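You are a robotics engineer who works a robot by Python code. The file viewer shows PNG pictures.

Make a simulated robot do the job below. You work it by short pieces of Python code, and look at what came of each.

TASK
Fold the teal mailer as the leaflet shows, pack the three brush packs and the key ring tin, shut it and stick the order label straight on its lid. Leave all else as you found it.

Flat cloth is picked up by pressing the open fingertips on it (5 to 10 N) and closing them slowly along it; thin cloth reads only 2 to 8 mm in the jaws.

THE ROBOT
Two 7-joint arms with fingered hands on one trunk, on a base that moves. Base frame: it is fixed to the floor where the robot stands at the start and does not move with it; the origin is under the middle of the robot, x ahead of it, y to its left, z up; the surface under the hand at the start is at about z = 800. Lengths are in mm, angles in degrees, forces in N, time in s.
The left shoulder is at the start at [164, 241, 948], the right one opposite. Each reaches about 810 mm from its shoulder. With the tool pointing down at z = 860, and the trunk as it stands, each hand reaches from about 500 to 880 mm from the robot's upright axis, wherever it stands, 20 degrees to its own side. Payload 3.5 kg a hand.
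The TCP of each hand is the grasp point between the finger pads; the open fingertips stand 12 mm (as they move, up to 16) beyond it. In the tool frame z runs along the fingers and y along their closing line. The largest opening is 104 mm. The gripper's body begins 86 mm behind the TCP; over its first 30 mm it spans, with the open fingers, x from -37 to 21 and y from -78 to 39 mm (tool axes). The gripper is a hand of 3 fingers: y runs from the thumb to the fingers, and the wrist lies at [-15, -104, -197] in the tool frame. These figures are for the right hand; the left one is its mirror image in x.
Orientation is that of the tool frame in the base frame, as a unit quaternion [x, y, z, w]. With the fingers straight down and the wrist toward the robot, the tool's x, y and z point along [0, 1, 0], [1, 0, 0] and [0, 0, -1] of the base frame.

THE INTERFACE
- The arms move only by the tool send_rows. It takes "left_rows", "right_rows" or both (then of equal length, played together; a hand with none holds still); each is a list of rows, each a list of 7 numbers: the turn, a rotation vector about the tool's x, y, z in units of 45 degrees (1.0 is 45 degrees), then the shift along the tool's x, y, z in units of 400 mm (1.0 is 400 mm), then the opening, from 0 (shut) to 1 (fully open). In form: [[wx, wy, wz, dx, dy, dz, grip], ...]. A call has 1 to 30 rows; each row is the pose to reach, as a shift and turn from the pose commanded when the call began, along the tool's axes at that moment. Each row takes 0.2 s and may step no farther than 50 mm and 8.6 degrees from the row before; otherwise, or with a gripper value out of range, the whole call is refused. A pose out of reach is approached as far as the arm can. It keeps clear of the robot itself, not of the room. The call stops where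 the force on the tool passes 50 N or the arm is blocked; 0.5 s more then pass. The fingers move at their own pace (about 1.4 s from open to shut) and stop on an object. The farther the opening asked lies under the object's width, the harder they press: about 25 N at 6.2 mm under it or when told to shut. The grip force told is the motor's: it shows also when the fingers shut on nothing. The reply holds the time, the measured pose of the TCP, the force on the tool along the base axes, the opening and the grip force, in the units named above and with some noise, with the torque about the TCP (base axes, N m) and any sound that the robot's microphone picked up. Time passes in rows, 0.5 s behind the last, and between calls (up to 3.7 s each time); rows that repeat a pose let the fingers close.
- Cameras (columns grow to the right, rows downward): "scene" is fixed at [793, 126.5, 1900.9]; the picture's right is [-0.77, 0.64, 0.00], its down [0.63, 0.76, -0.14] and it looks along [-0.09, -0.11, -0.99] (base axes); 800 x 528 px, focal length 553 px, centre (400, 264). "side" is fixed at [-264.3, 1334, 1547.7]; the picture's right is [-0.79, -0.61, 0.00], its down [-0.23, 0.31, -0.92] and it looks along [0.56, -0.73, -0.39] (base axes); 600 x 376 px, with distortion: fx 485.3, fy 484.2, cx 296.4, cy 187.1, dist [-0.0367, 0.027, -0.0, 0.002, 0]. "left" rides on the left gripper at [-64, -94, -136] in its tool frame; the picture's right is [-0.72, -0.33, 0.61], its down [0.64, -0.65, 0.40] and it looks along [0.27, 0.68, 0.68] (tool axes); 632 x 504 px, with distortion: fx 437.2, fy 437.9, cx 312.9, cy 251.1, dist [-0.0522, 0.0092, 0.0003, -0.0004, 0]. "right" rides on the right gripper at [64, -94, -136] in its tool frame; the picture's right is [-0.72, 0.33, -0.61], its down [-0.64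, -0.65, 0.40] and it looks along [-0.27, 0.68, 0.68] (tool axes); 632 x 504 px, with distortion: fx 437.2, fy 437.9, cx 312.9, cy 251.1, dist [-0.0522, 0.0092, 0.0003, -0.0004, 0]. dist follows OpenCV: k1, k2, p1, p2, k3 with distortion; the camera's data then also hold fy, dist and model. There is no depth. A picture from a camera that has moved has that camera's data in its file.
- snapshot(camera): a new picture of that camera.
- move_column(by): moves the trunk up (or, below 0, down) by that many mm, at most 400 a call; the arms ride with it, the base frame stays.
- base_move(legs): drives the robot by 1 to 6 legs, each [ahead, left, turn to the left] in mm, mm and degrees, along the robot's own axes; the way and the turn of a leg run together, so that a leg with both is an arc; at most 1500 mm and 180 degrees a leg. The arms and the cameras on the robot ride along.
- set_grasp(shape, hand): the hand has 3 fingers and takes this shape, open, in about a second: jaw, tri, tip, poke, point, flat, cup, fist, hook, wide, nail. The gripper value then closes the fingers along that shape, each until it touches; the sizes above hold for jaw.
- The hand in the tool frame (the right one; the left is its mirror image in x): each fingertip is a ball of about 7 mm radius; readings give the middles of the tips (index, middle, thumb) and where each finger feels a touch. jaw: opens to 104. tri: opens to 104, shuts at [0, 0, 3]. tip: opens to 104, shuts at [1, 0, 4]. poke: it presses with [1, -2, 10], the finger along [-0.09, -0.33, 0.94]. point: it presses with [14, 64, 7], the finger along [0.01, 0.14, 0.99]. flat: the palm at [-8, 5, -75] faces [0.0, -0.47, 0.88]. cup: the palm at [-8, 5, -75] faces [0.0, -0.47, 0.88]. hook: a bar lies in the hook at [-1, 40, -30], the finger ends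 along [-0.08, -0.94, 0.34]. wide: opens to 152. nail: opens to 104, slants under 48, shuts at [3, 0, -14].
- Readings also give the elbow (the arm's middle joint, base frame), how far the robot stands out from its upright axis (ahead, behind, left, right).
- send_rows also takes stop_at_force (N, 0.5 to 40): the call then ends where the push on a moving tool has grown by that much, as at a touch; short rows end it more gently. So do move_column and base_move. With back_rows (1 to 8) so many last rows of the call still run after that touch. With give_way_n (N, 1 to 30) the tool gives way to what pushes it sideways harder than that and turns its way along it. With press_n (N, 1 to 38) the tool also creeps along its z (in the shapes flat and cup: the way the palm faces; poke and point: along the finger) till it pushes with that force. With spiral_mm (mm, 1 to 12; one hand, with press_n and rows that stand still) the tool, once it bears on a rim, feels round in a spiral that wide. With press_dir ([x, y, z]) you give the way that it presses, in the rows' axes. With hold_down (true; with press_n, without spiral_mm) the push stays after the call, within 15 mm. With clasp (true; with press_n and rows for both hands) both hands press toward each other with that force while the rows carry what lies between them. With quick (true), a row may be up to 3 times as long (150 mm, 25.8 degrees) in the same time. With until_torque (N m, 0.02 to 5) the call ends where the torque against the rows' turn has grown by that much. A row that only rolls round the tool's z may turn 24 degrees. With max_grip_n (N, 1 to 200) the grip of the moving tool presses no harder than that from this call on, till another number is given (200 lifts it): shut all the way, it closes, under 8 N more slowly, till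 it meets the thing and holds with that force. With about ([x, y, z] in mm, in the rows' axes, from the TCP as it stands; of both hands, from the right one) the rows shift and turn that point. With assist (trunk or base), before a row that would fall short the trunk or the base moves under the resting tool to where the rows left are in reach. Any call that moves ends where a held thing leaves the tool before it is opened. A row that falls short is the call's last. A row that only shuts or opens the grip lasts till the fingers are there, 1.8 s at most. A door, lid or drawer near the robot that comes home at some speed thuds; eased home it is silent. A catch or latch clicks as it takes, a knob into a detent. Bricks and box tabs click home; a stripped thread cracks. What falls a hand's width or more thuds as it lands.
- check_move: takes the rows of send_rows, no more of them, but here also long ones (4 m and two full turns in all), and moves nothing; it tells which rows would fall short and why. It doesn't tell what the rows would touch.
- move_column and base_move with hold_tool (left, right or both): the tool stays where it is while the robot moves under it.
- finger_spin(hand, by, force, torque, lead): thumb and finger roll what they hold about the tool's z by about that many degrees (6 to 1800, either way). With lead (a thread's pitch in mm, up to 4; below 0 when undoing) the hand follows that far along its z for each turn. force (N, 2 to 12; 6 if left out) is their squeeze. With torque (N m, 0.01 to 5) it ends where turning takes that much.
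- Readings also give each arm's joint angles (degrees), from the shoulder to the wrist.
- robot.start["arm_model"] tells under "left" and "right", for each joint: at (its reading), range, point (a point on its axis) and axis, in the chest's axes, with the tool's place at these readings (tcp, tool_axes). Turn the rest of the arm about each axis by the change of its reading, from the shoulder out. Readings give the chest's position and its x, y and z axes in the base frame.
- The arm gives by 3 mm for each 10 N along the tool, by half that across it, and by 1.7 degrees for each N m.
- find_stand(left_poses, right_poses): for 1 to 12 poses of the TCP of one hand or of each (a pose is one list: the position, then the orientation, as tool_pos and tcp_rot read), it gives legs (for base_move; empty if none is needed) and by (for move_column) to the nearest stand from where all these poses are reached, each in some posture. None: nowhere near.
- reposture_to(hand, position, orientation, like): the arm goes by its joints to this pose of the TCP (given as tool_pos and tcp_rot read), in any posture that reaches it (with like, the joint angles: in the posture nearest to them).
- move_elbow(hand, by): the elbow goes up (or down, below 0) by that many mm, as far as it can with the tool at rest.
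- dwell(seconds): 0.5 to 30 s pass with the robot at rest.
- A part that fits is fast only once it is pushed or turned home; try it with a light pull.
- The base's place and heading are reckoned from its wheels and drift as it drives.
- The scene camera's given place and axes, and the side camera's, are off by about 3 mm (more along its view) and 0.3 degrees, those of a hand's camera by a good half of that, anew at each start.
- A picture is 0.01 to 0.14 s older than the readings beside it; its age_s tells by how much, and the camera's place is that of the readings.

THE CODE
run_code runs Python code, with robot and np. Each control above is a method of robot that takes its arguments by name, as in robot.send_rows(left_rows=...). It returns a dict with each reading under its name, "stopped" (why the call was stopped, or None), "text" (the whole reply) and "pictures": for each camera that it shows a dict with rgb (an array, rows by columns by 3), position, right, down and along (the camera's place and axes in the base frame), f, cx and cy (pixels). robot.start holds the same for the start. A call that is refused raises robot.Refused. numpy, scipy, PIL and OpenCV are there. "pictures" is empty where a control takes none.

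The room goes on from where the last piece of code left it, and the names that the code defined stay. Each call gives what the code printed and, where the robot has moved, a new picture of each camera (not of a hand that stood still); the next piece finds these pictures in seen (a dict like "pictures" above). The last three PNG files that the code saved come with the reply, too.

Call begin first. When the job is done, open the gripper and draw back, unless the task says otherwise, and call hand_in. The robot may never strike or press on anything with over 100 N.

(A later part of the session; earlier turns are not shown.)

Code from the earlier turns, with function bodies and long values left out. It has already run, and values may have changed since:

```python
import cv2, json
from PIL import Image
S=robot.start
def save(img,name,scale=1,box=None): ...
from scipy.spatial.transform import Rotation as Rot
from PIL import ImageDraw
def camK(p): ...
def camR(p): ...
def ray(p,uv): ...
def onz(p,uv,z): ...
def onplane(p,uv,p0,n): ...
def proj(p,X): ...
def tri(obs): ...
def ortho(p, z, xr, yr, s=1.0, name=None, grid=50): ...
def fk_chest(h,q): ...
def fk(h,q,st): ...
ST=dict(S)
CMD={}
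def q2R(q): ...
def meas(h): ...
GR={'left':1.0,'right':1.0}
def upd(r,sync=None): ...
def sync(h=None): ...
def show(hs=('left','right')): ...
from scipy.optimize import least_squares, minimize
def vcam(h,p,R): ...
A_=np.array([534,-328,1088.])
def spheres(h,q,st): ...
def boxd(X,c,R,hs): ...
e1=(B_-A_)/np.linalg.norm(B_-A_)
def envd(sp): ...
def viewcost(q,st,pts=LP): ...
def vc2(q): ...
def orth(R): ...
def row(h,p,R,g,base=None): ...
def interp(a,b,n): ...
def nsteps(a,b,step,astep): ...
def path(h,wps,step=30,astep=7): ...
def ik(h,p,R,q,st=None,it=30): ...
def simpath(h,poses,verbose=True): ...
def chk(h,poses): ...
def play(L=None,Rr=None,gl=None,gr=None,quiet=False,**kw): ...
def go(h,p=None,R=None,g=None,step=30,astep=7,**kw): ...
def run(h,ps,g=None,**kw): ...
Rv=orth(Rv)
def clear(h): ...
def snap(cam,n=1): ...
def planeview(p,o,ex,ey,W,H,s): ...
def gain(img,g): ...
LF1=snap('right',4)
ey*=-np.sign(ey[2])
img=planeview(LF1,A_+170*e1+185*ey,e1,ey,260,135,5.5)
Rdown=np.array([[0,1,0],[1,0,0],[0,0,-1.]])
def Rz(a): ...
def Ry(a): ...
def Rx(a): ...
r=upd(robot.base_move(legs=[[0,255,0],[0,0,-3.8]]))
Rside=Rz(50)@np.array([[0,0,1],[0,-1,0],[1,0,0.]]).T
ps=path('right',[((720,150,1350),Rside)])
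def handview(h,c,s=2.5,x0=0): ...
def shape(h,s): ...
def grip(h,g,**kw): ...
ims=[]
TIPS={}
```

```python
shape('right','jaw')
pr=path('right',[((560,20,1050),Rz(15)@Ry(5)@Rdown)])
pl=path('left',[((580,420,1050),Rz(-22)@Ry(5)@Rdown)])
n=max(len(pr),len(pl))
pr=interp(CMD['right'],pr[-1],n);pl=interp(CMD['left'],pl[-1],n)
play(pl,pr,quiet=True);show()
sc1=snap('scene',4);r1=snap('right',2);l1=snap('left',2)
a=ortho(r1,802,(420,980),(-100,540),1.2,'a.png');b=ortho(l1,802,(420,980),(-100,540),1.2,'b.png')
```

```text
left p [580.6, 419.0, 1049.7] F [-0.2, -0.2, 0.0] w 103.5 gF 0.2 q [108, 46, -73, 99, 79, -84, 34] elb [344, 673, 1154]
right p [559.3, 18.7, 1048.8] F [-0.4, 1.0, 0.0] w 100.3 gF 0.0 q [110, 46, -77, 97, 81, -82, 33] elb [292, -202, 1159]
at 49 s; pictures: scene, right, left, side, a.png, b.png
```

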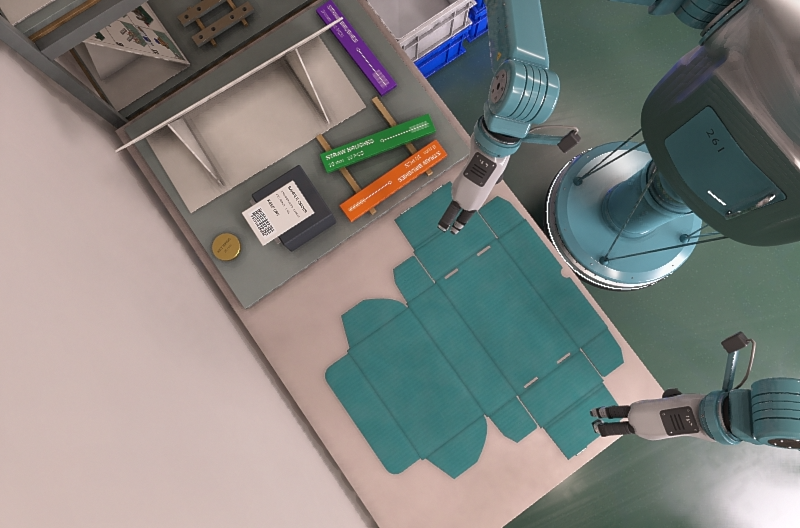

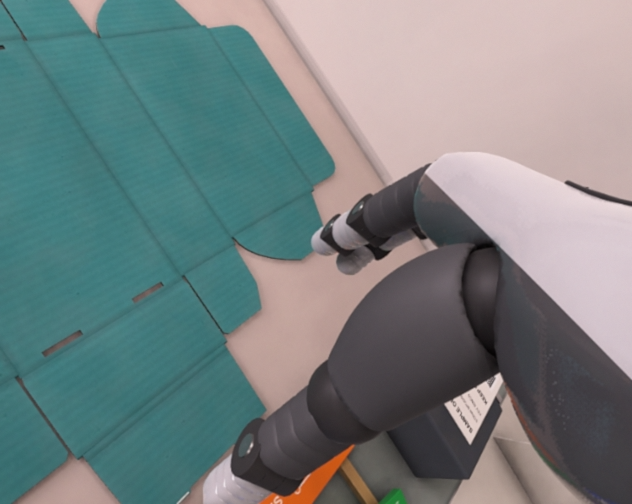

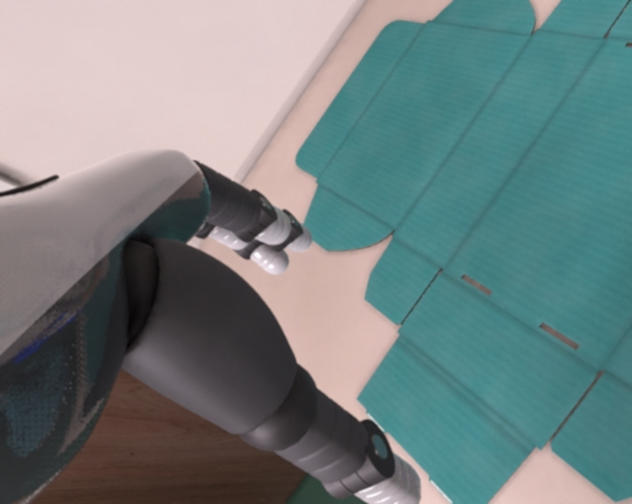

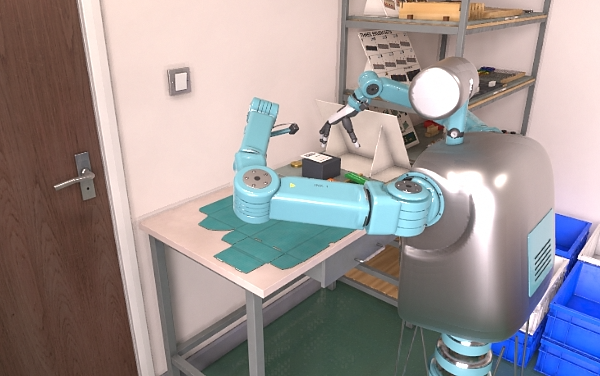

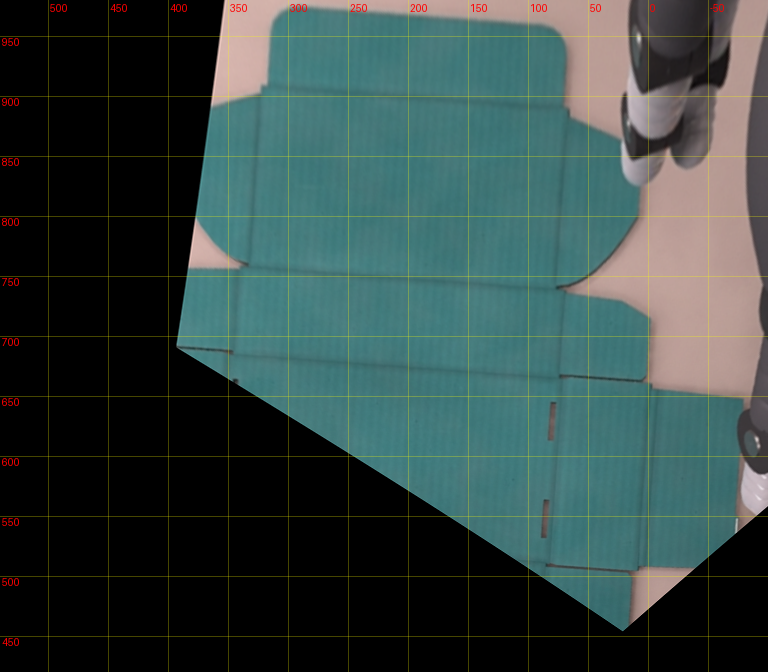

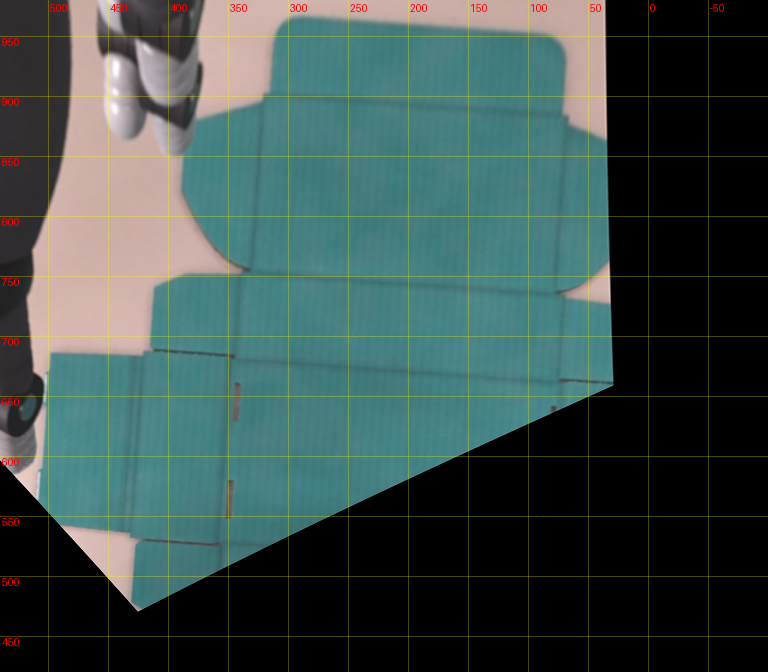

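```python
CAL=[('right',r1),('left',l1)]
def tips(h):
    p,R=meas(h); return np.array(ST[h+'_fingertips'])@R.T+p
def tgo(h,tp,R=None,off=None,**kw):
    R=CMD[h][1] if R is None else R
    off=np.array(ST[h+'_fingertips'][0]) if off is None else np.array(off)
    return go(h,np.array(tp,float)-R@off,R,**kw)
def touch(h,d,f=2,step=2.0):
    r=go(h,CMD[h][0]+np.array(d,float),step=step,stop_at_force=f,quiet=True)
    return r
shape('right','poke');shape('left','poke')
for h,pts,yaw in (('right',[(700,-40),(590,120)],15),('left',[(730,460),(590,310)],-22)):
    for x,y in pts:
        R=Rz(yaw)@Rdown
        tgo(h,(x,y,860),R,quiet=True); tgo(h,(x,y,825),R,quiet=True)
        r=touch(h,(0,0,-28),2,1.5)
        print(h,r['stopped'],tips(h)[0],ST[h+'_wrist_force'],{k:v for k,v in r.items() if k not in S})
        r=upd(robot.dwell(seconds=0.5));print('   ',tips(h)[0],ST[h+'_wrist_force'],ST[h+'_fingertips'][0])
        go(h,CMD[h][0]+[0,0,50],quiet=True)
    if h=='right': go(h,(560,20,950),quiet=True)
show()
```

```text
right stopped in row 14 (right hand): the force on the tool changed by as much as was asked; the commanded pose now lies on the row's line, as far along as the tool got [699.9 -41.  808.1] [0.2, 0.3, 0.8] {'right_touch': [[5.8, 2.9, 10.9], None, None], "right joints allow a turn about the tool's z of": [80.0, -20.0], 'stopped in row 14 (right hand)': "the force on the tool changed by as much as was asked; the commanded pose now lies on the row's line, as far along as the tool got"}
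    [701.3 -40.  808.7] [-1.4, 0.2, 1.9] [2.6, 1.3, 2.9]
right stopped in row 11 (right hand): the force on the tool changed by as much as was asked; the commanded pose now lies on the row's line, as far along as the tool got [591.  121.1 811.3] [-0.6, -0.3, -0.4] {'right_touch': [[5.1, 3.7, 11.4], None, None], "right joints allow a turn about the tool's z of": [120.0, -90.0], 'stopped in row 11 (right hand)': "the force on the tool changed by as much as was asked; the commanded pose now lies on the row's line, as far along as the tool got"}
    [591.4 121.  811.4] [-0.5, -0.8, 1.5] [1.6, 1.0, 3.1]
left stopped in row 15 (left hand): the force on the tool changed by as much as was asked; the commanded pose now lies on the row's line, as far along as the tool got [731.2 458.5 808.7] [-0.8, 1.0, 0.3] {'left_touch': [[-5.3, 4.4, 11.2], None, None], "left joints allow a turn about the tool's z of": [20.0, -80.0], 'stopped in row 15 (left hand)': "the force on the tool changed by as much as was asked; the commanded pose now lies on the row's line, as far along as the tool got"}
    [731.2 458.6 808.7] [-0.8, -0.7, 1.2] [-2.5, 1.4, 3.2]
left stopped in row 11 (left hand): the force on the tool changed by as much as was asked; the commanded pose now lies on the row's line, as far along as the tool got [590.3 311.1 810.8] [0.7, -1.0, -0.2] {'left_touch': [[-5.0, 4.3, 11.3], None, None], "left joints allow a turn about the tool's z of": [110.0, -130.0], 'stopped in row 11 (left hand)': "the force on the tool changed by as much as was asked; the commanded pose now lies on the row's line, as far along as the tool got"}
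    [590.4 311.1 810.8] [-0.1, -0.1, 0.2] [-2.5, 1.4, 3.2]
left p [588.2, 315.2, 863.6] F [-0.1, -0.3, 0.6] w 0.0 gF 0.1 q [84, 34, -79, 102, 48, -69, 52] elb [374, 620, 1049]
right p [559.4, 20.7, 949.4] F [0.1, 0.2, -0.2] w 0.2 gF 0.1 q [96, 51, -78, 108, 66, -69, 40] elb [272, -223, 1106]
at 83 s; pictures: scene, right, left, side
```

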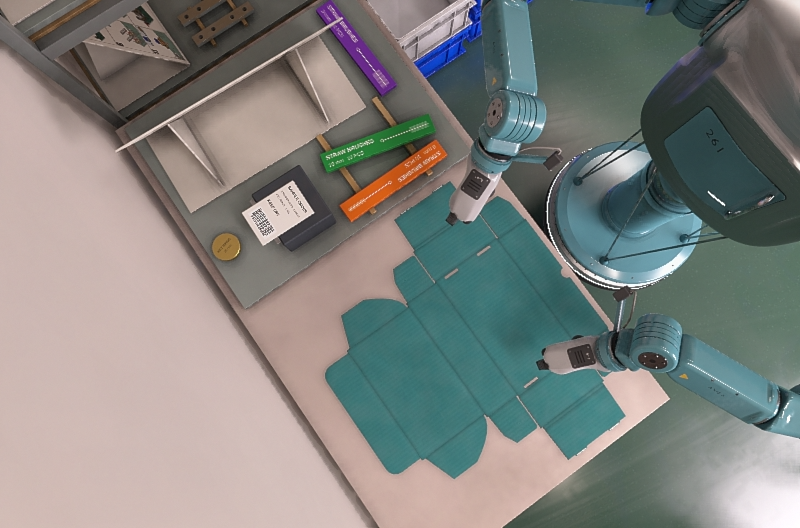

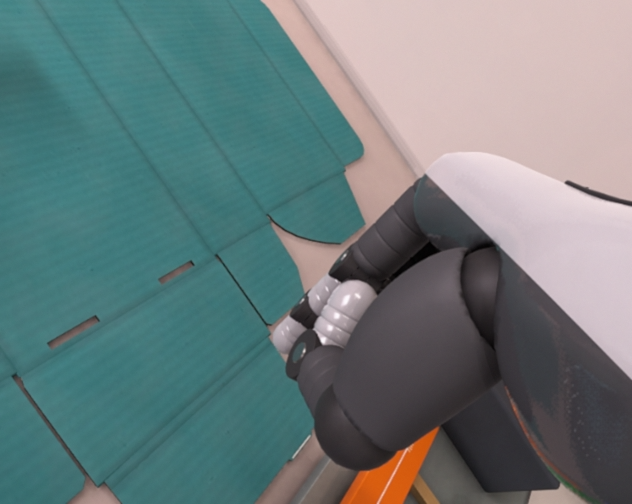

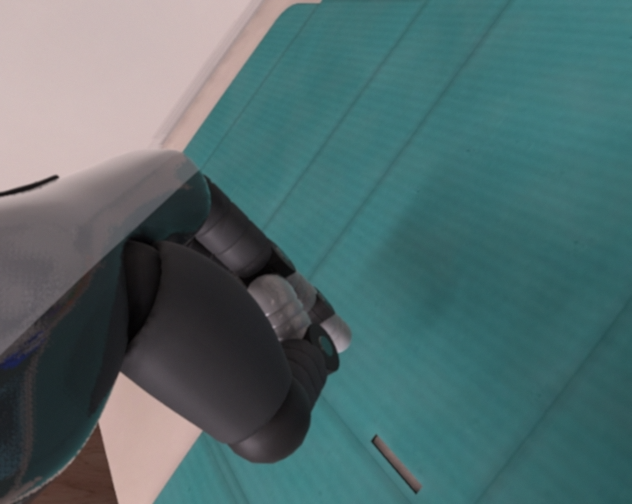

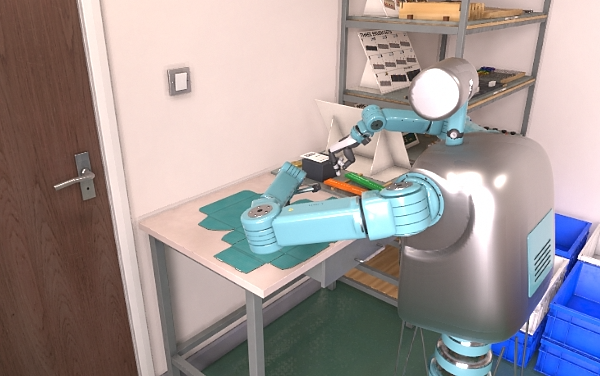

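```python
def both(pL,RL_,pR,RR_,gl=None,gr=None,step=30,astep=7,**kw):
    a=(np.array(pL,float) if pL is not None else CMD['left'][0],RL_ if RL_ is not None else CMD['left'][1]);b=(np.array(pR,float) if pR is not None else CMD['right'][0],RR_ if RR_ is not None else CMD['right'][1])
    n=max(nsteps(CMD['left'],a,step,astep),nsteps(CMD['right'],b,step,astep))
    kw.setdefault('quiet',True)
    return play(interp(CMD['left'],a,n),interp(CMD['right'],b,n),gl,gr,**kw)
CAL+=[('right',seen['right']),('left',seen['left'])]
views=[((520,400,930),Rz(-25)@Ry(10)@Rdown,(500,40,930),Rz(18)@Ry(10)@Rdown),
       ((560,400,1100),Rz(-15)@Ry(22)@Rdown,(540,40,1100),Rz(8)@Ry(22)@Rdown),
       ((660,440,950),Rz(-55)@Ry(0)@Rdown,(630,0,980),Rz(48)@Ry(0)@Rdown),
       ((480,520,1000),Rz(-35)@Ry(10)@Rdown,(450,-70,1000),Rz(28)@Ry(10)@Rdown)]
for v in views:
    both(*v); upd(robot.dwell(seconds=0.5)); show()
    CAL+=[('right',snap('right',2)),('left',snap('left',2))]
sc1=snap('scene',6); sd1=snap('side',4)
REF=ortho(sc1,803,(420,980),(-100,540),2,'a.png',grid=20)
```

```text
left p [519.7, 401.4, 930.9] F [-0.3, -0.5, 0.6] w 0.0 gF 0.0 q [92, 50, -73, 115, 70, -81, 42] elb [335, 688, 1094]
right p [499.3, 39.0, 928.5] F [0.0, -0.3, 0.3] w 0.2 gF 0.1 q [96, 51, -79, 114, 72, -77, 42] elb [272, -222, 1103]
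left p [559.6, 401.4, 1099.3] F [0.5, -0.7, 0.8] w 0.0 gF 0.1 q [117, 32, -74, 79, 90, -104, 36] elb [376, 608, 1197]
right p [538.1, 39.7, 1099.5] F [0.0, -0.1, 0.0] w 0.2 gF 0.1 q [118, 31, -75, 78, 90, -103, 36] elb [327, -140, 1197]
left p [660.3, 440.5, 949.0] F [-0.3, 0.0, -0.5] w 0.0 gF 0.0 q [92, 41, -67, 70, 93, -70, -26] elb [366, 648, 1087]
right p [628.4, 0.5, 980.0] F [-0.3, -0.5, -0.1] w 0.2 gF 0.1 q [96, 39, -66, 71, 92, -73, -23] elb [316, -175, 1100]
left p [480.7, 520.7, 999.6] F [0.0, -0.1, -0.1] w 0.0 gF 0.3 q [96, 72, -64, 118, 92, -83, 15] elb [248, 759, 1118]
right p [450.0, -71.5, 999.6] F [-0.9, -0.6, 0.2] w 0.2 gF 0.0 q [97, 70, -65, 116, 91, -82, 14] elb [183, -277, 1120]
at 92 s; pictures: scene, right, left, side, a.png
```

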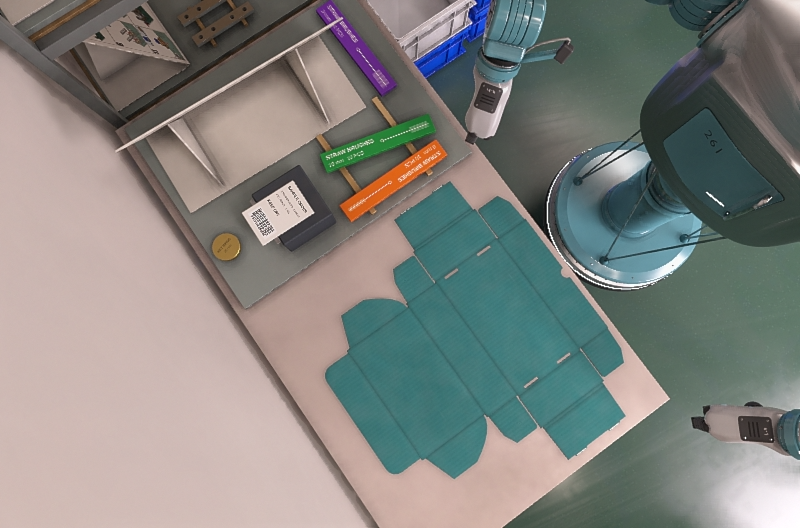

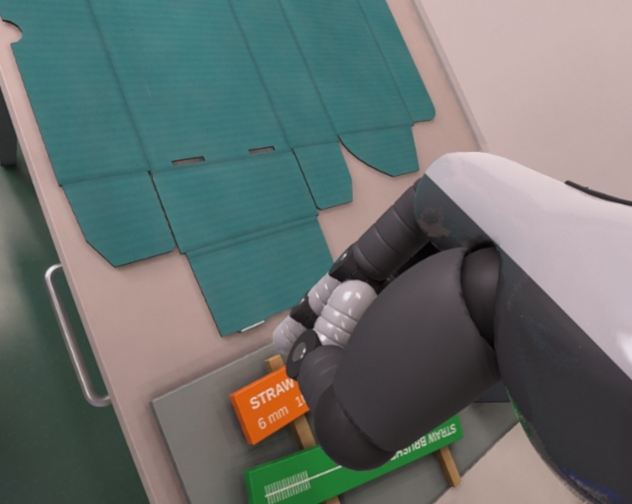

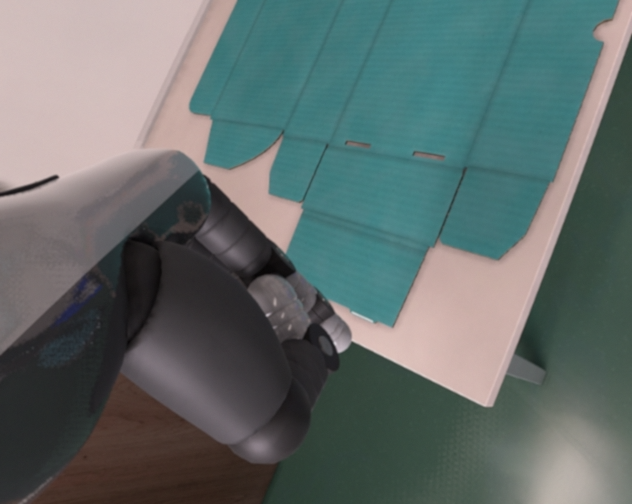

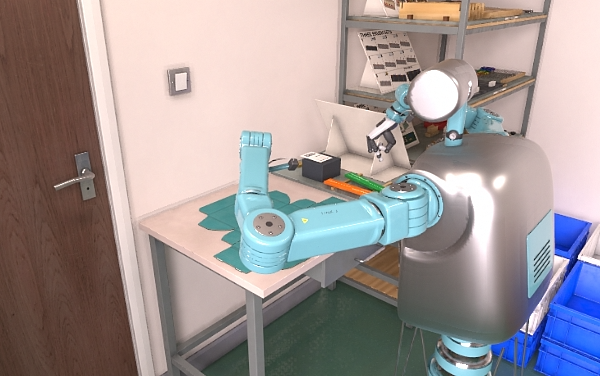

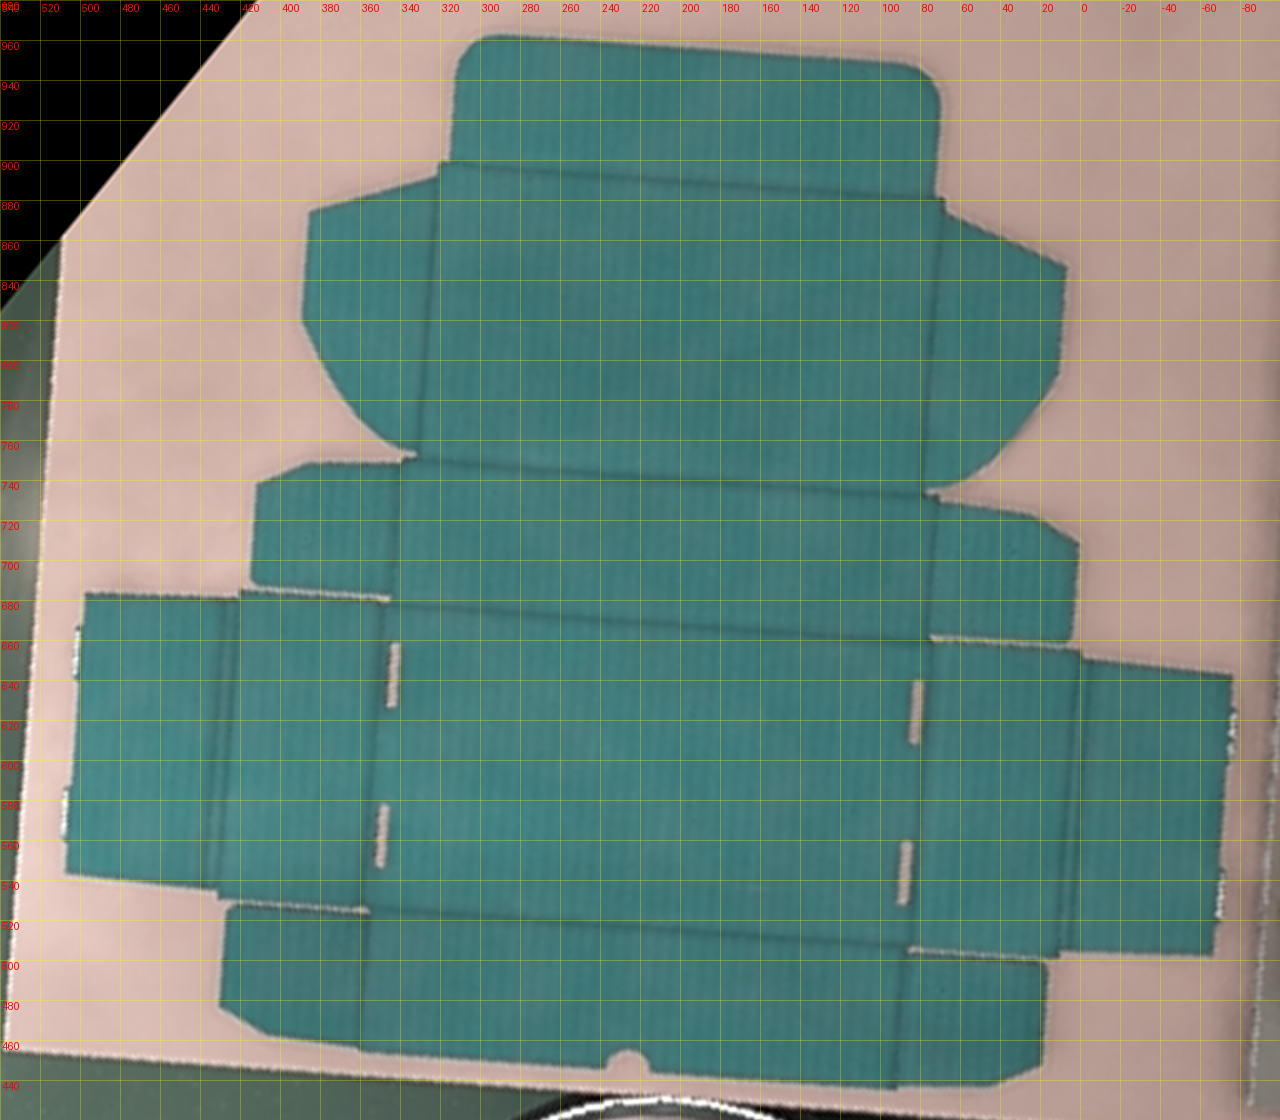

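```python
FE=dict(tuckL=(955,305),tuckR=(941,76),lidL=(899,321),lidR=(881,68),wingL=(874,385),wingR=(846,7),wingL2=(820,389),wingR2=(793,11),notchL=(752,333),notchR=(733,77),
 earBL=(738,411),earBR=(708,1),earBL2=(688,413),earBR2=(659,4),slotBL=(643,343.5),slotFL=(562,349),slotBR=(624,82),slotFR=(544,87.5),inBL=(684,497),inFL=(544,507),inBR=(643,-76),inFR=(503,-67),
 earFL=(477,430),earFR=(448,19),earFL2=(528,427),earFR2=(499,16),thumb=(452,226))
def teal(img):
    f=img.astype(np.float32); t=(f[...,1]-f[...,0])/(f[...,1]+f[...,0]+10)
    b=np.clip(f[...,0]/np.percentile(f[...,0],95),0,1)
    return b.astype(np.float32)
def patch(p,c,hw,s=2): return ortho(p,802,(c[0]-hw,c[0]+hw),(c[1]-hw,c[1]+hw),s)
def match(p,c,ref=None,hw=18,sr=12):
    T=teal(patch(ref or sc1,c,hw));uv=proj(p,[[c[0]+a,c[1]+b,802] for a in(-hw-6,hw+6) for b in(-hw-6,hw+6)])
    H,W=p['rgb'].shape[:2]
    if (uv<0).any() or (uv[:,0]>W).any() or (uv[:,1]>H).any(): return None
    I=teal(patch(p,c,hw+sr)); m=cv2.matchTemplate(I,T,cv2.TM_CCOEFF_NORMED)
    _,mx,_,(j,i)=cv2.minMaxLoc(m)
    if mx<0.85 or min(i,j)==0 or max(i,j)>=m.shape[0]-1: return None
    di=0.5*(m[i-1,j]-m[i+1,j])/(m[i-1,j]-2*m[i,j]+m[i+1,j]);dj=0.5*(m[i,j-1]-m[i,j+1])/(m[i,j-1]-2*m[i,j]+m[i,j+1])
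    return proj(p,[c[0]+sr-(i+di)/2,c[1]+sr-(j+dj)/2,802])
VIEWS=CAL+[('scene',sc1),('side',sd1)]
OBS=[]
for vi,(h,p) in enumerate(VIEWS):
    for fi,(k,c) in enumerate(FE.items()):
        uv=proj(p,[*c,802]) if h=='scene' else match(p,c)
        if uv is not None: OBS.append((vi,fi,uv))
print(len(OBS),[sum(o[0]==i for o in OBS) for i in range(len(VIEWS))])
COR={k:np.zeros(6) for k in('left','right','scene','side')}
def fix(h,p,c=None):
    c=COR[h] if c is None else c
    q=dict(p);R=camR(p); q['position']=p['position']+R.T@c[:3]
    R2=Rot.from_rotvec(c[3:],degrees=True).as_matrix()@R
    q['right'],q['down'],q['along']=R2; return q
names=list(COR);F0=np.array(list(FE.values()),float)
def res(x):
    cs={k:x[6*i:6*i+6] for i,k in enumerate(names)};Pn=F0+x[24:].reshape(-1,2);out=[]
    for vi,(h,p) in enumerate(VIEWS):
        ob=[o for o in OBS if o[0]==vi]
        if ob: out.append((proj(fix(h,p,cs[h]),np.c_[Pn[[o[1] for o in ob]],np.full(len(ob),802)])-np.array([o[2] for o in ob])).ravel()*(2 if h=='scene' else 1))
    pri=np.r_[np.tile([1/2,1/2,1/2,1/.2,1/.2,1/.2],2),np.tile([1/6,1/6,1/6,1/.4,1/.4,1/.4],2)]
    return np.r_[np.concatenate(out),x[:24]*pri]
x0=np.zeros(24+2*len(FE));print('rms0',np.sqrt(np.mean(res(x0)**2)))
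o=least_squares(res,x0,loss='soft_l1');print('rms',np.sqrt(np.mean(res(o.x)**2)))
for i,k in enumerate(names): COR[k]=o.x[6*i:6*i+6];print(k,np.round(COR[k],2).tolist())
print(o.x[24:].reshape(-1,2).mean(0),o.x[24:].reshape(-1,2).std(0))
Pn=dict(zip(FE,F0+o.x[24:].reshape(-1,2)))
cen=np.mean([Pn[k] for k in Pn if k.startswith('slot')],0);d=Pn['slotBL']+Pn['slotFL']-Pn['slotBR']-Pn['slotFR'];print(cen,np.degrees(np.arctan2(-d[0],d[1])))
```

```text
118 [9, 11, 3, 0, 3, 4, 10, 10, 9, 9, 9, 9, 27, 5]
rms0 2.6565657469884236
rms 0.7345559921249032
left [-0.02, -0.59, -0.35, 0.04, -0.09, 0.09]
right [-1.34, -4.7, -0.82, 0.51, 0.1, 0.24]
scene [-1.51, 0.75, -6.37, -0.06, 0.11, 0.04]
side [0.1, 1.06, 0.2, 0.13, -0.06, 0.01]
[ 2.4 -1.5] [0.8 1.4]
[595.1 213.9] -4.01341801915867
at 92 s; pictures: none, as the robot has not moved
```

```python
_snap=snap
def snap(cam,n=1): return fix(cam,_snap(cam,n))
def S_(cam): return fix(cam,seen[cam])
BX=np.array([595.1,213.9,-4.01])
ZT=800.5
def B(X,Y=None,Z=None,bx=None):
    bx=BX if bx is None else bx
    P=np.array(X,float) if Y is None else np.array([X,Y,Z],float)
    return P@Rz(bx[2]).T+np.array([bx[0],bx[1],ZT])
def Bi(P,bx=None):
    bx=BX if bx is None else bx
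    return (np.array(P,float)-np.array([bx[0],bx[1],ZT]))@Rz(bx[2])
def boxview(p,z,xr,yr,s,name=None,grid=10,lab=20):
    img=planeview(p,B(xr[1],yr[1],z),-Rz(BX[2])[:,1],-Rz(BX[2])[:,0],yr[1]-yr[0],xr[1]-xr[0],s)
    im=Image.fromarray(img);d=ImageDraw.Draw(im,'RGBA');W,H=im.size
    if grid:
        for x in range(int(np.ceil(xr[0]/grid))*grid,int(xr[1])+1,grid):
            d.line([(0,(xr[1]-x)*s),(W,(xr[1]-x)*s)],fill=(255,255,0,70 if x%lab==0 else 30))
            if x%lab==0:d.text((2,(xr[1]-x)*s),str(x),fill=(255,0,0,255))
        for y in range(int(np.ceil(yr[0]/grid))*grid,int(yr[1])+1,grid):
            d.line([((yr[1]-y)*s,0),((yr[1]-y)*s,H)],fill=(255,255,0,70 if y%lab==0 else 30))
            if y%lab==0:d.text(((yr[1]-y)*s+2,2),str(y),fill=(255,0,0,255))
    if name: im.save(name)
    return im
boxview(fix('right',CAL[-2][1]),2.5,(-160,380),(-300,20),2.8,'a.png')
boxview(fix('right',CAL[4][1]),2.5,(-90,180),(-300,-100),4.5,'b.png')
```

```text
at 92 s; pictures: a.png, b.png
```

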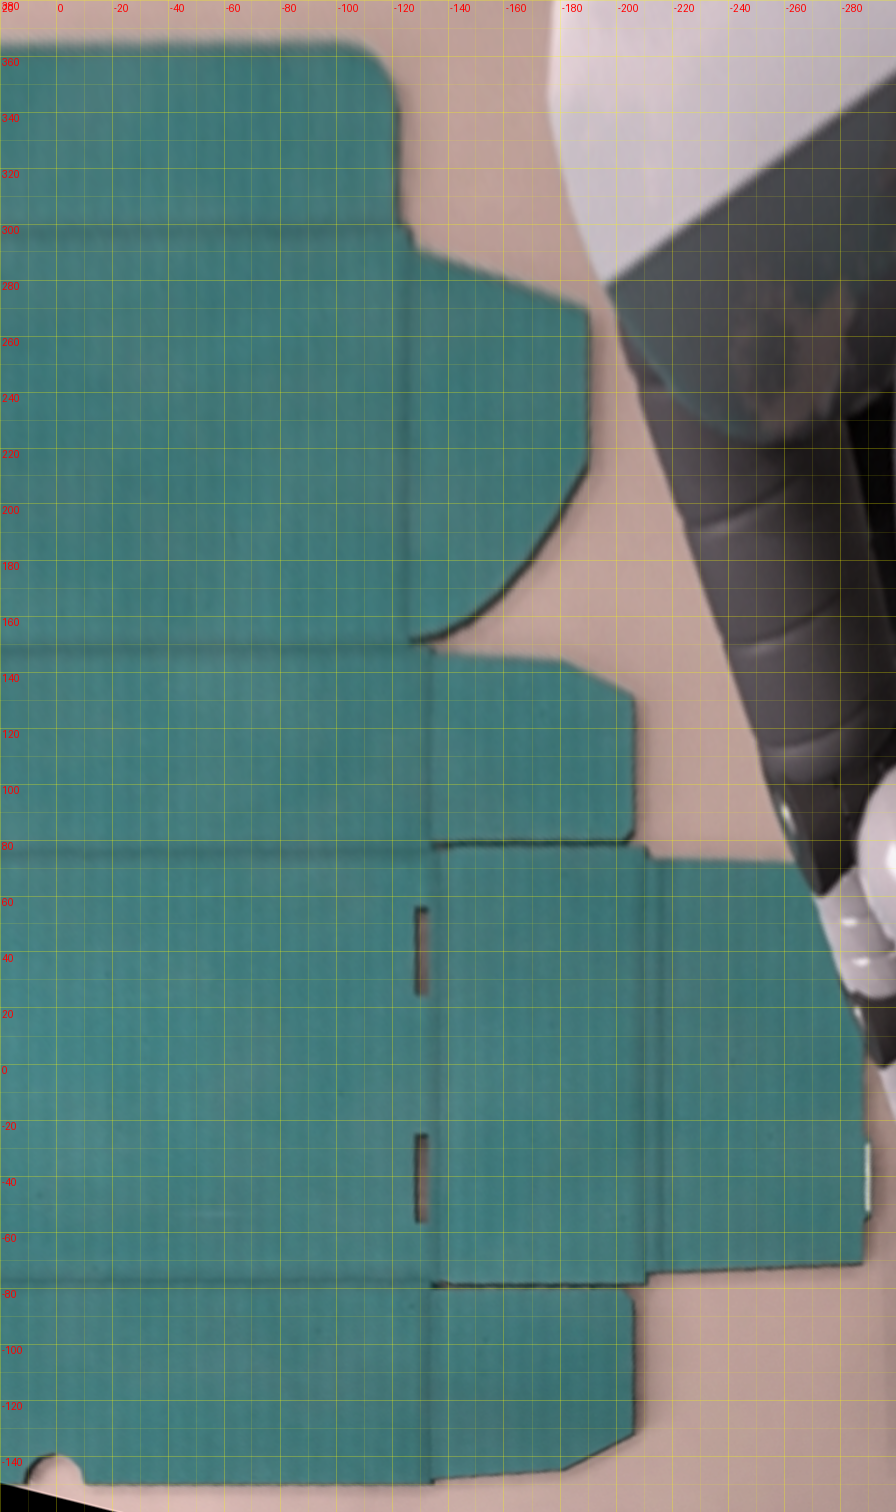

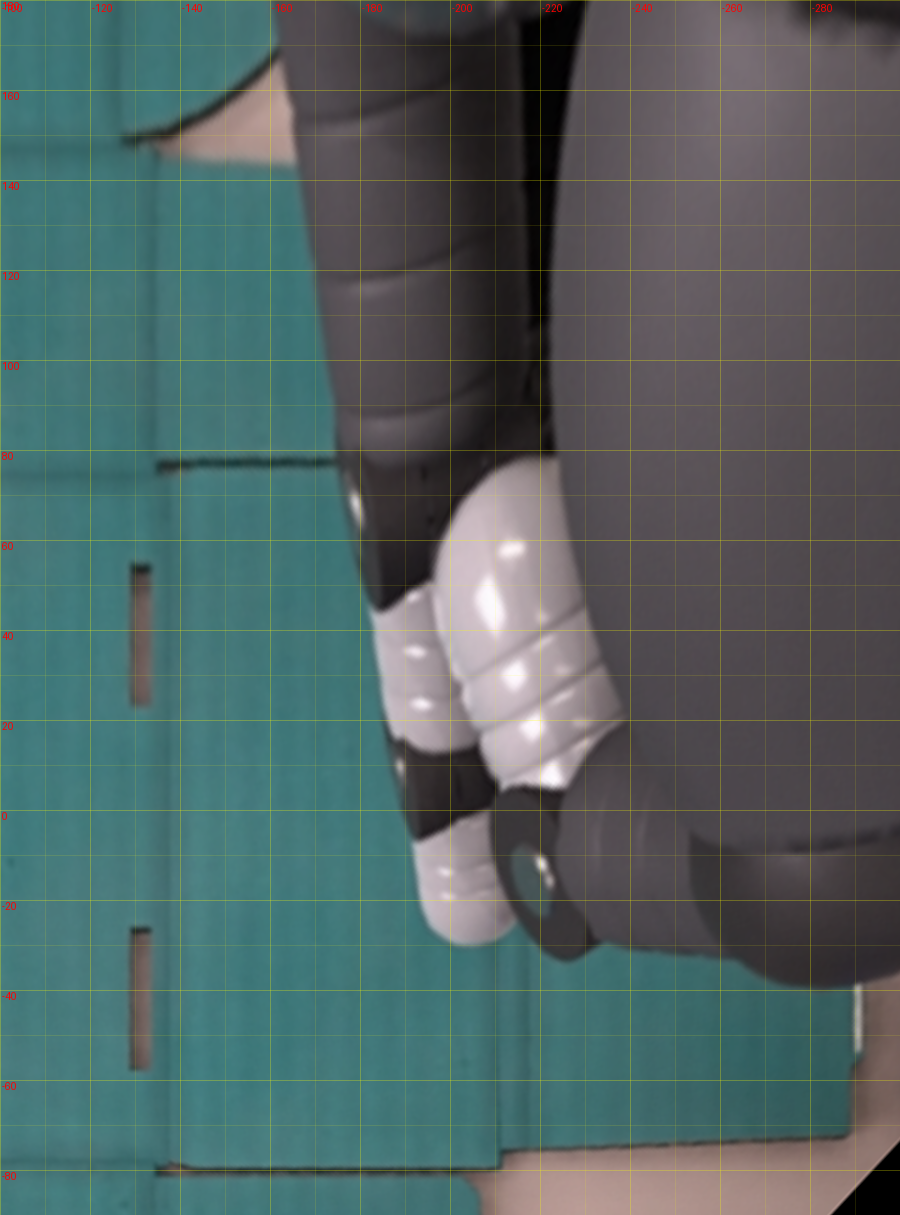

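```python
TH=2.5
def hinge(p,a,ang):
    T=np.eye(4);R=Rot.from_rotvec(np.array(a,float)*ang,degrees=True).as_matrix();p=np.array([p[0],p[1],TH/2]);T[:3,:3]=R;T[:3,3]=p-R@p;return T
ANG={k:0. for k in 'F K L T WL WR eFL eFR eBL eBR SL SR aL aR bL bR'.split()}
def frames(A):
    T={'base':np.eye(4)}
    T['F']=hinge((-76.5,0),(0,1,0),A['F']);T['K']=hinge((76.5,0),(0,-1,0),A['K'])
    T['L']=T['K']@hinge((149,0),(0,-1,0),A['L']);T['T']=T['L']@hinge((297,0),(0,-1,0),A['T'])
    for n,s in(('L',1),('R',-1)):
        T['W'+n]=T['L']@hinge((0,125.5*s),(s,0,0),A['W'+n])
        T['eF'+n]=T['F']@hinge((0,134*s),(s,0,0),A['eF'+n]);T['eB'+n]=T['K']@hinge((0,134*s),(s,0,0),A['eB'+n])
        T['S'+n]=hinge((0,136.5*s),(s,0,0),A['S'+n]);T['a'+n]=T['S'+n]@hinge((0,210.5*s),(s,0,0),A['a'+n]);T['b'+n]=T['a'+n]@hinge((0,216.5*s),(s,0,0),A['b'+n])
    return T
POLY={'base':[(-76.5,-136.5),(76.5,-136.5),(76.5,136.5),(-76.5,136.5)],
 'F':[(-76.5,-134),(-149.5,-134),(-149.5,-11),(-142,-7),(-139,0),(-142,7),(-149.5,11),(-149.5,134),(-76.5,134)],
 'K':[(76.5,-134),(149,-134),(149,134),(76.5,134)],'L':[(149,-126),(297,-126),(297,126),(149,126)],
 'T':[(297,-122.5),(343,-122.5),(358.5,-116),(365,-100),(365,100),(358.5,116),(343,122.5),(297,122.5)]}
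for n,s in(('L',1),('R',-1)):
    m=lambda P:[(x,y*s) for x,y in P]
    POLY['W'+n]=m([(152,125.5),(155,140),(165,155),(185,172),(214,190.5),(269,190.5),(291,128),(291,125.5)])
    e=[(79.5,134),(79.5,202),(83,206.5),(132,206.5),(145,181),(147,134)]
    POLY['eB'+n]=m(e);POLY['eF'+n]=m([(-x,y) for x,y in e])
    POLY['S'+n]=m([(-78,136.5),(-78,210.5),(78,210.5),(78,136.5)]);POLY['a'+n]=m([(-74,210.5),(-74,216.5),(74,216.5),(74,210.5)])
    POLY['b'+n]=m([(-73.5,216.5),(-71.5,288.5),(-55,288.5),(-54,291),(-28,291),(-27,288.5),(27,288.5),(28,291),(54,291),(55,288.5),(71.5,288.5),(73.5,216.5)])
def PP(k,x,y,z=TH/2,A=None,bx=None):
    T=frames(A or ANG)[k]; return B((T@np.array([x,y,z,1]))[:3],bx=bx)
def overlay(p,A=None,bx=None,s=2,box=None,keys=None,name=None,col=(255,255,0),extra=None):
    A=A or ANG;T=frames(A);img=p['rgb'];box=box or (0,0,img.shape[1],img.shape[0])
    im=cv2.resize(np.ascontiguousarray(img[box[1]:box[3],box[0]:box[2]]),None,fx=s,fy=s,interpolation=cv2.INTER_CUBIC)
    tf=lambda uv:(uv-np.array(box[:2])+0.5)*s-0.5
    for k in (POLY if keys is None else keys):
        P=np.array(POLY[k]+POLY[k][:1],float);P=np.vstack([np.linspace(a,b,6) for a,b in zip(P[:-1],P[1:])])
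        X=B((np.c_[P,np.full(len(P),TH/2),np.ones(len(P))]@T[k].T)[:,:3],bx=bx);uv=proj(p,X)
        for a,b in zip(uv[:-1],uv[1:]):
            if min(*a,*b)>-2000: cv2.line(im,tuple((tf(a)*16).astype(int).tolist()),tuple((tf(b)*16).astype(int).tolist()),col,1,cv2.LINE_AA,4)
    for X in (extra if extra is not None else []):
        cv2.circle(im,tuple(tf(proj(p,X)).astype(int).tolist()),3,(255,0,0),-1)
    if name: Image.fromarray(im).save(name)
    return im
def RB(yaw=0,pitch=0,roll=0):
    # box-relative tool orientation; pitch>0: fingers point forward (along tool y); roll about the forward axis
    return Rz(BX[2]+yaw)@Rx(roll)@Ry(-pitch)@Rdown
def reach(h,poses):
    q=ST[h+'_joint angles'];out=[]
    for p,R in poses:
        for _ in range(2): q,e=ik(h,p,R,q)
        out.append((round(e),np.round(q).astype(int).tolist(),np.round(fk(h,q,ST)[2][3]).astype(int).tolist()))
    for o in out: print(h,o)
reach('left',[(B(15,60,60),RB(-75)),(B(15,60,14),RB(-75))])
reach('right',[(B(-130,-70,0),RB(0,7)),(B(-50,-70,70),RB(0,7))])
shape('left','jaw');shape('right','nail')
both(B(15,60,70),RB(-75),B(-135,-70,60),RB(0,7),gl=0.7,gr=0.4)
go('left',B(15,60,20),quiet=True)
r=run('left',[CMD['left']]*5,press_n=8,hold_down=True);show();print(Bi(tips('left')),Bi(tips('right')),ST['right_fingertips'])
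overlay(snap('scene'),box=(300,160,680,500),s=2.5,name='a.png');
```

```text
left (0, [84, 22, -69, 67, 91, -65, -37], [394, 557, 1039])
left (0, [80, 20, -70, 64, 90, -62, -41], [389, 551, 1018])
right (0, [69, 30, -86, 125, 15, -96, 88], [301, -131, 970])
right (0, [79, 28, -77, 114, 29, -92, 78], [329, -123, 1014])
  extra: {'left_mean force': [-0.16, 0.15, 4.09], 'left_still pressing with': 8, 'left_touch': [None, [9.1, 42.9, 11.8], [-3.7, -50.9, 10.7]], 'right_mean force': [-0.23, -0.07, 0.09], "left joints allow a turn about the tool's z of": [30.0, -160.0]}
left p [613.2, 272.7, 814.6] F [1.2, -0.2, 8.4] w 71.9 gF 0.1 q [81, 21, -72, 64, 92, -60, -42] elb [391, 554, 1020]
right p [453.8, 153.1, 860.5] F [-0.6, -0.3, -0.3] w 42.7 gF 0.1 q [82, 30, -87, 131, 28, -101, 93] elb [326, -133, 1021]
[[ 19.4  15.2  11.1]
 [ 35.4  20.9  10.9]
 [  2.5 102.9  10.3]] [[-110.8  -69.5   77.4]
 [-145.9  -79.6  105.2]
 [-166.9  -69.5   71.5]] [[1.0, 27.8, -14.1], [-9.1, -3.6, -46.0], [1.0, -28.6, -15.1]]
at 99 s; pictures: scene, right, left, side, a.png
```

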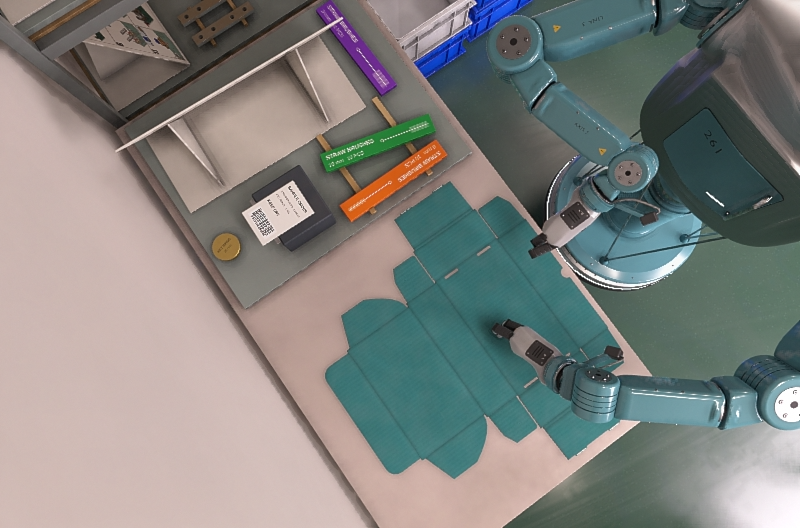

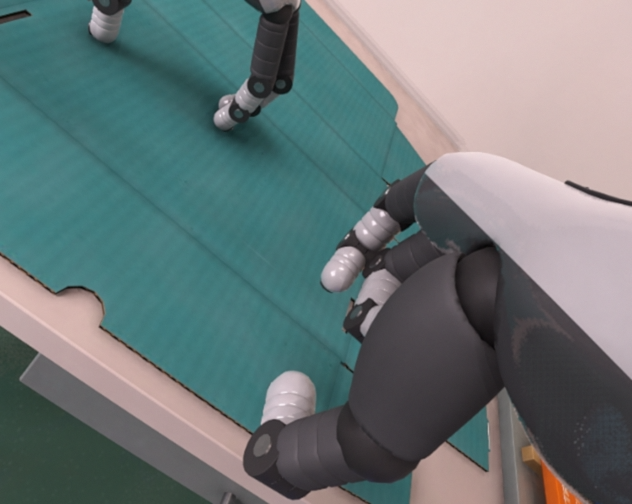

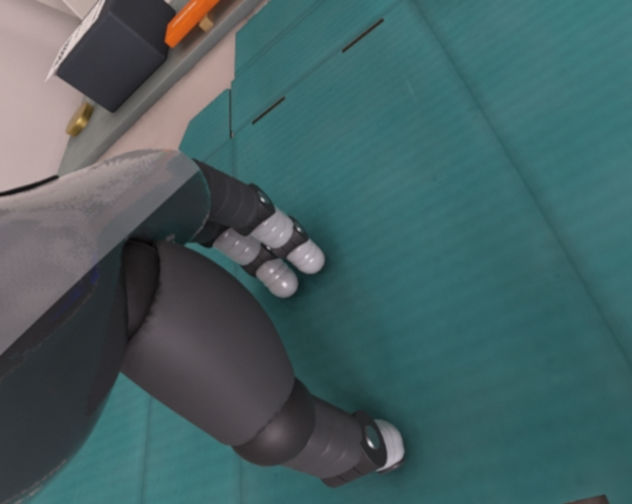

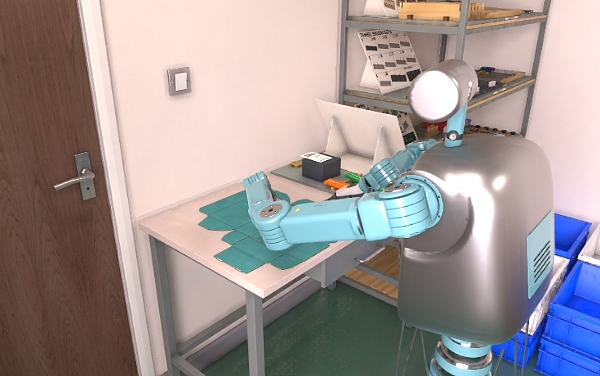

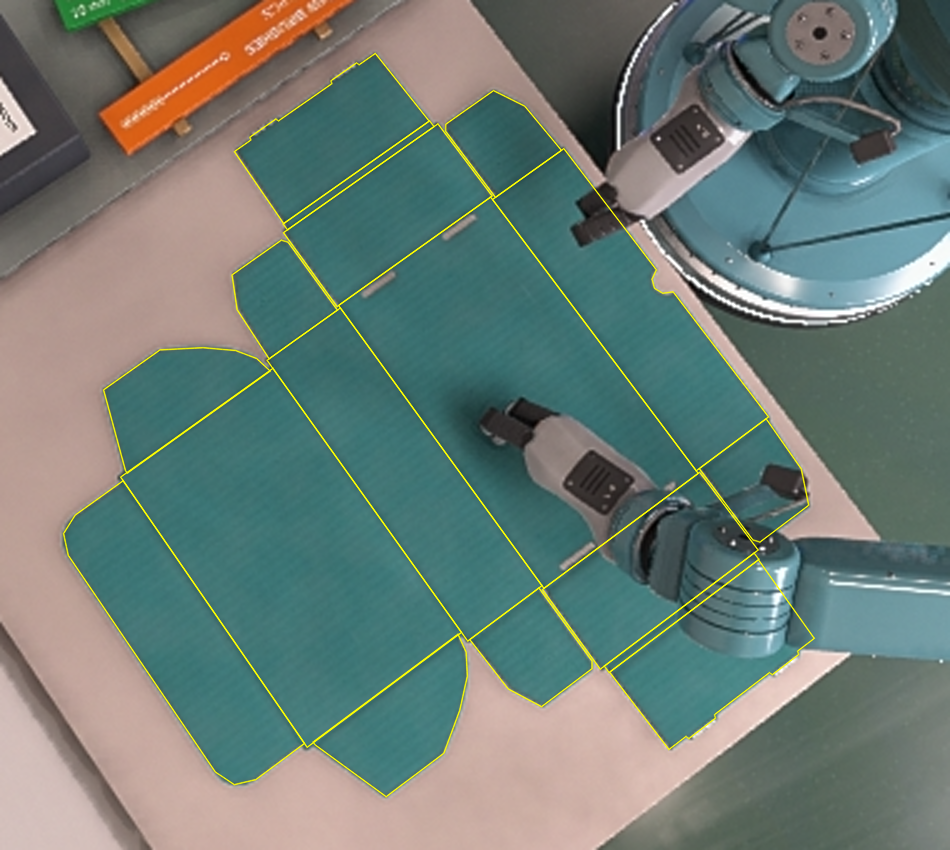

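```python
def tch(h): 
    r=LASTR.get(h+'_touch'); return r
LASTR={}
_upd=upd
def upd(r):
    global LASTR
    LASTR=r; return _upd(r)
def st(h,n=1):
    print(h,'tips',Bi(tips(h)).round(1).tolist(),'F',np.round(np.array(LASTR.get(h+'_mean force',ST[h+'_wrist_force']))@Rz(BX[2]),1),'touch',tch(h),'w',ST[h+'_gripper_width'])
TN=np.array([1.0,-28.6,-15.1])
tgo('right',B(-160,-70,20),off=TN,quiet=True)
r=touch('right',(0,0,-16),1.5,1);print(r['stopped']);st('right')
upd(robot.dwell(seconds=0.5));st('right')
p=snap('right');save(p['rgb'],'a.png',4,(180,280,420,504))
```

```text
stopped in row 14 (right hand): the force on the tool changed by as much as was asked; the commanded pose now lies on the row's line, as far along as the tool got
right tips [[-105.4, -71.2, 12.9], [-140.5, -81.4, 40.7], [-161.5, -71.3, 7.0]] F [ 0.5  0.1 -0.3] touch None w 42.4
right tips [[-105.4, -71.2, 12.9], [-140.5, -81.4, 40.7], [-161.5, -71.3, 7.0]] F [ 0.1 -0.1  0.1] touch None w 42.4
at 104 s; pictures: scene, right, side, a.png
```

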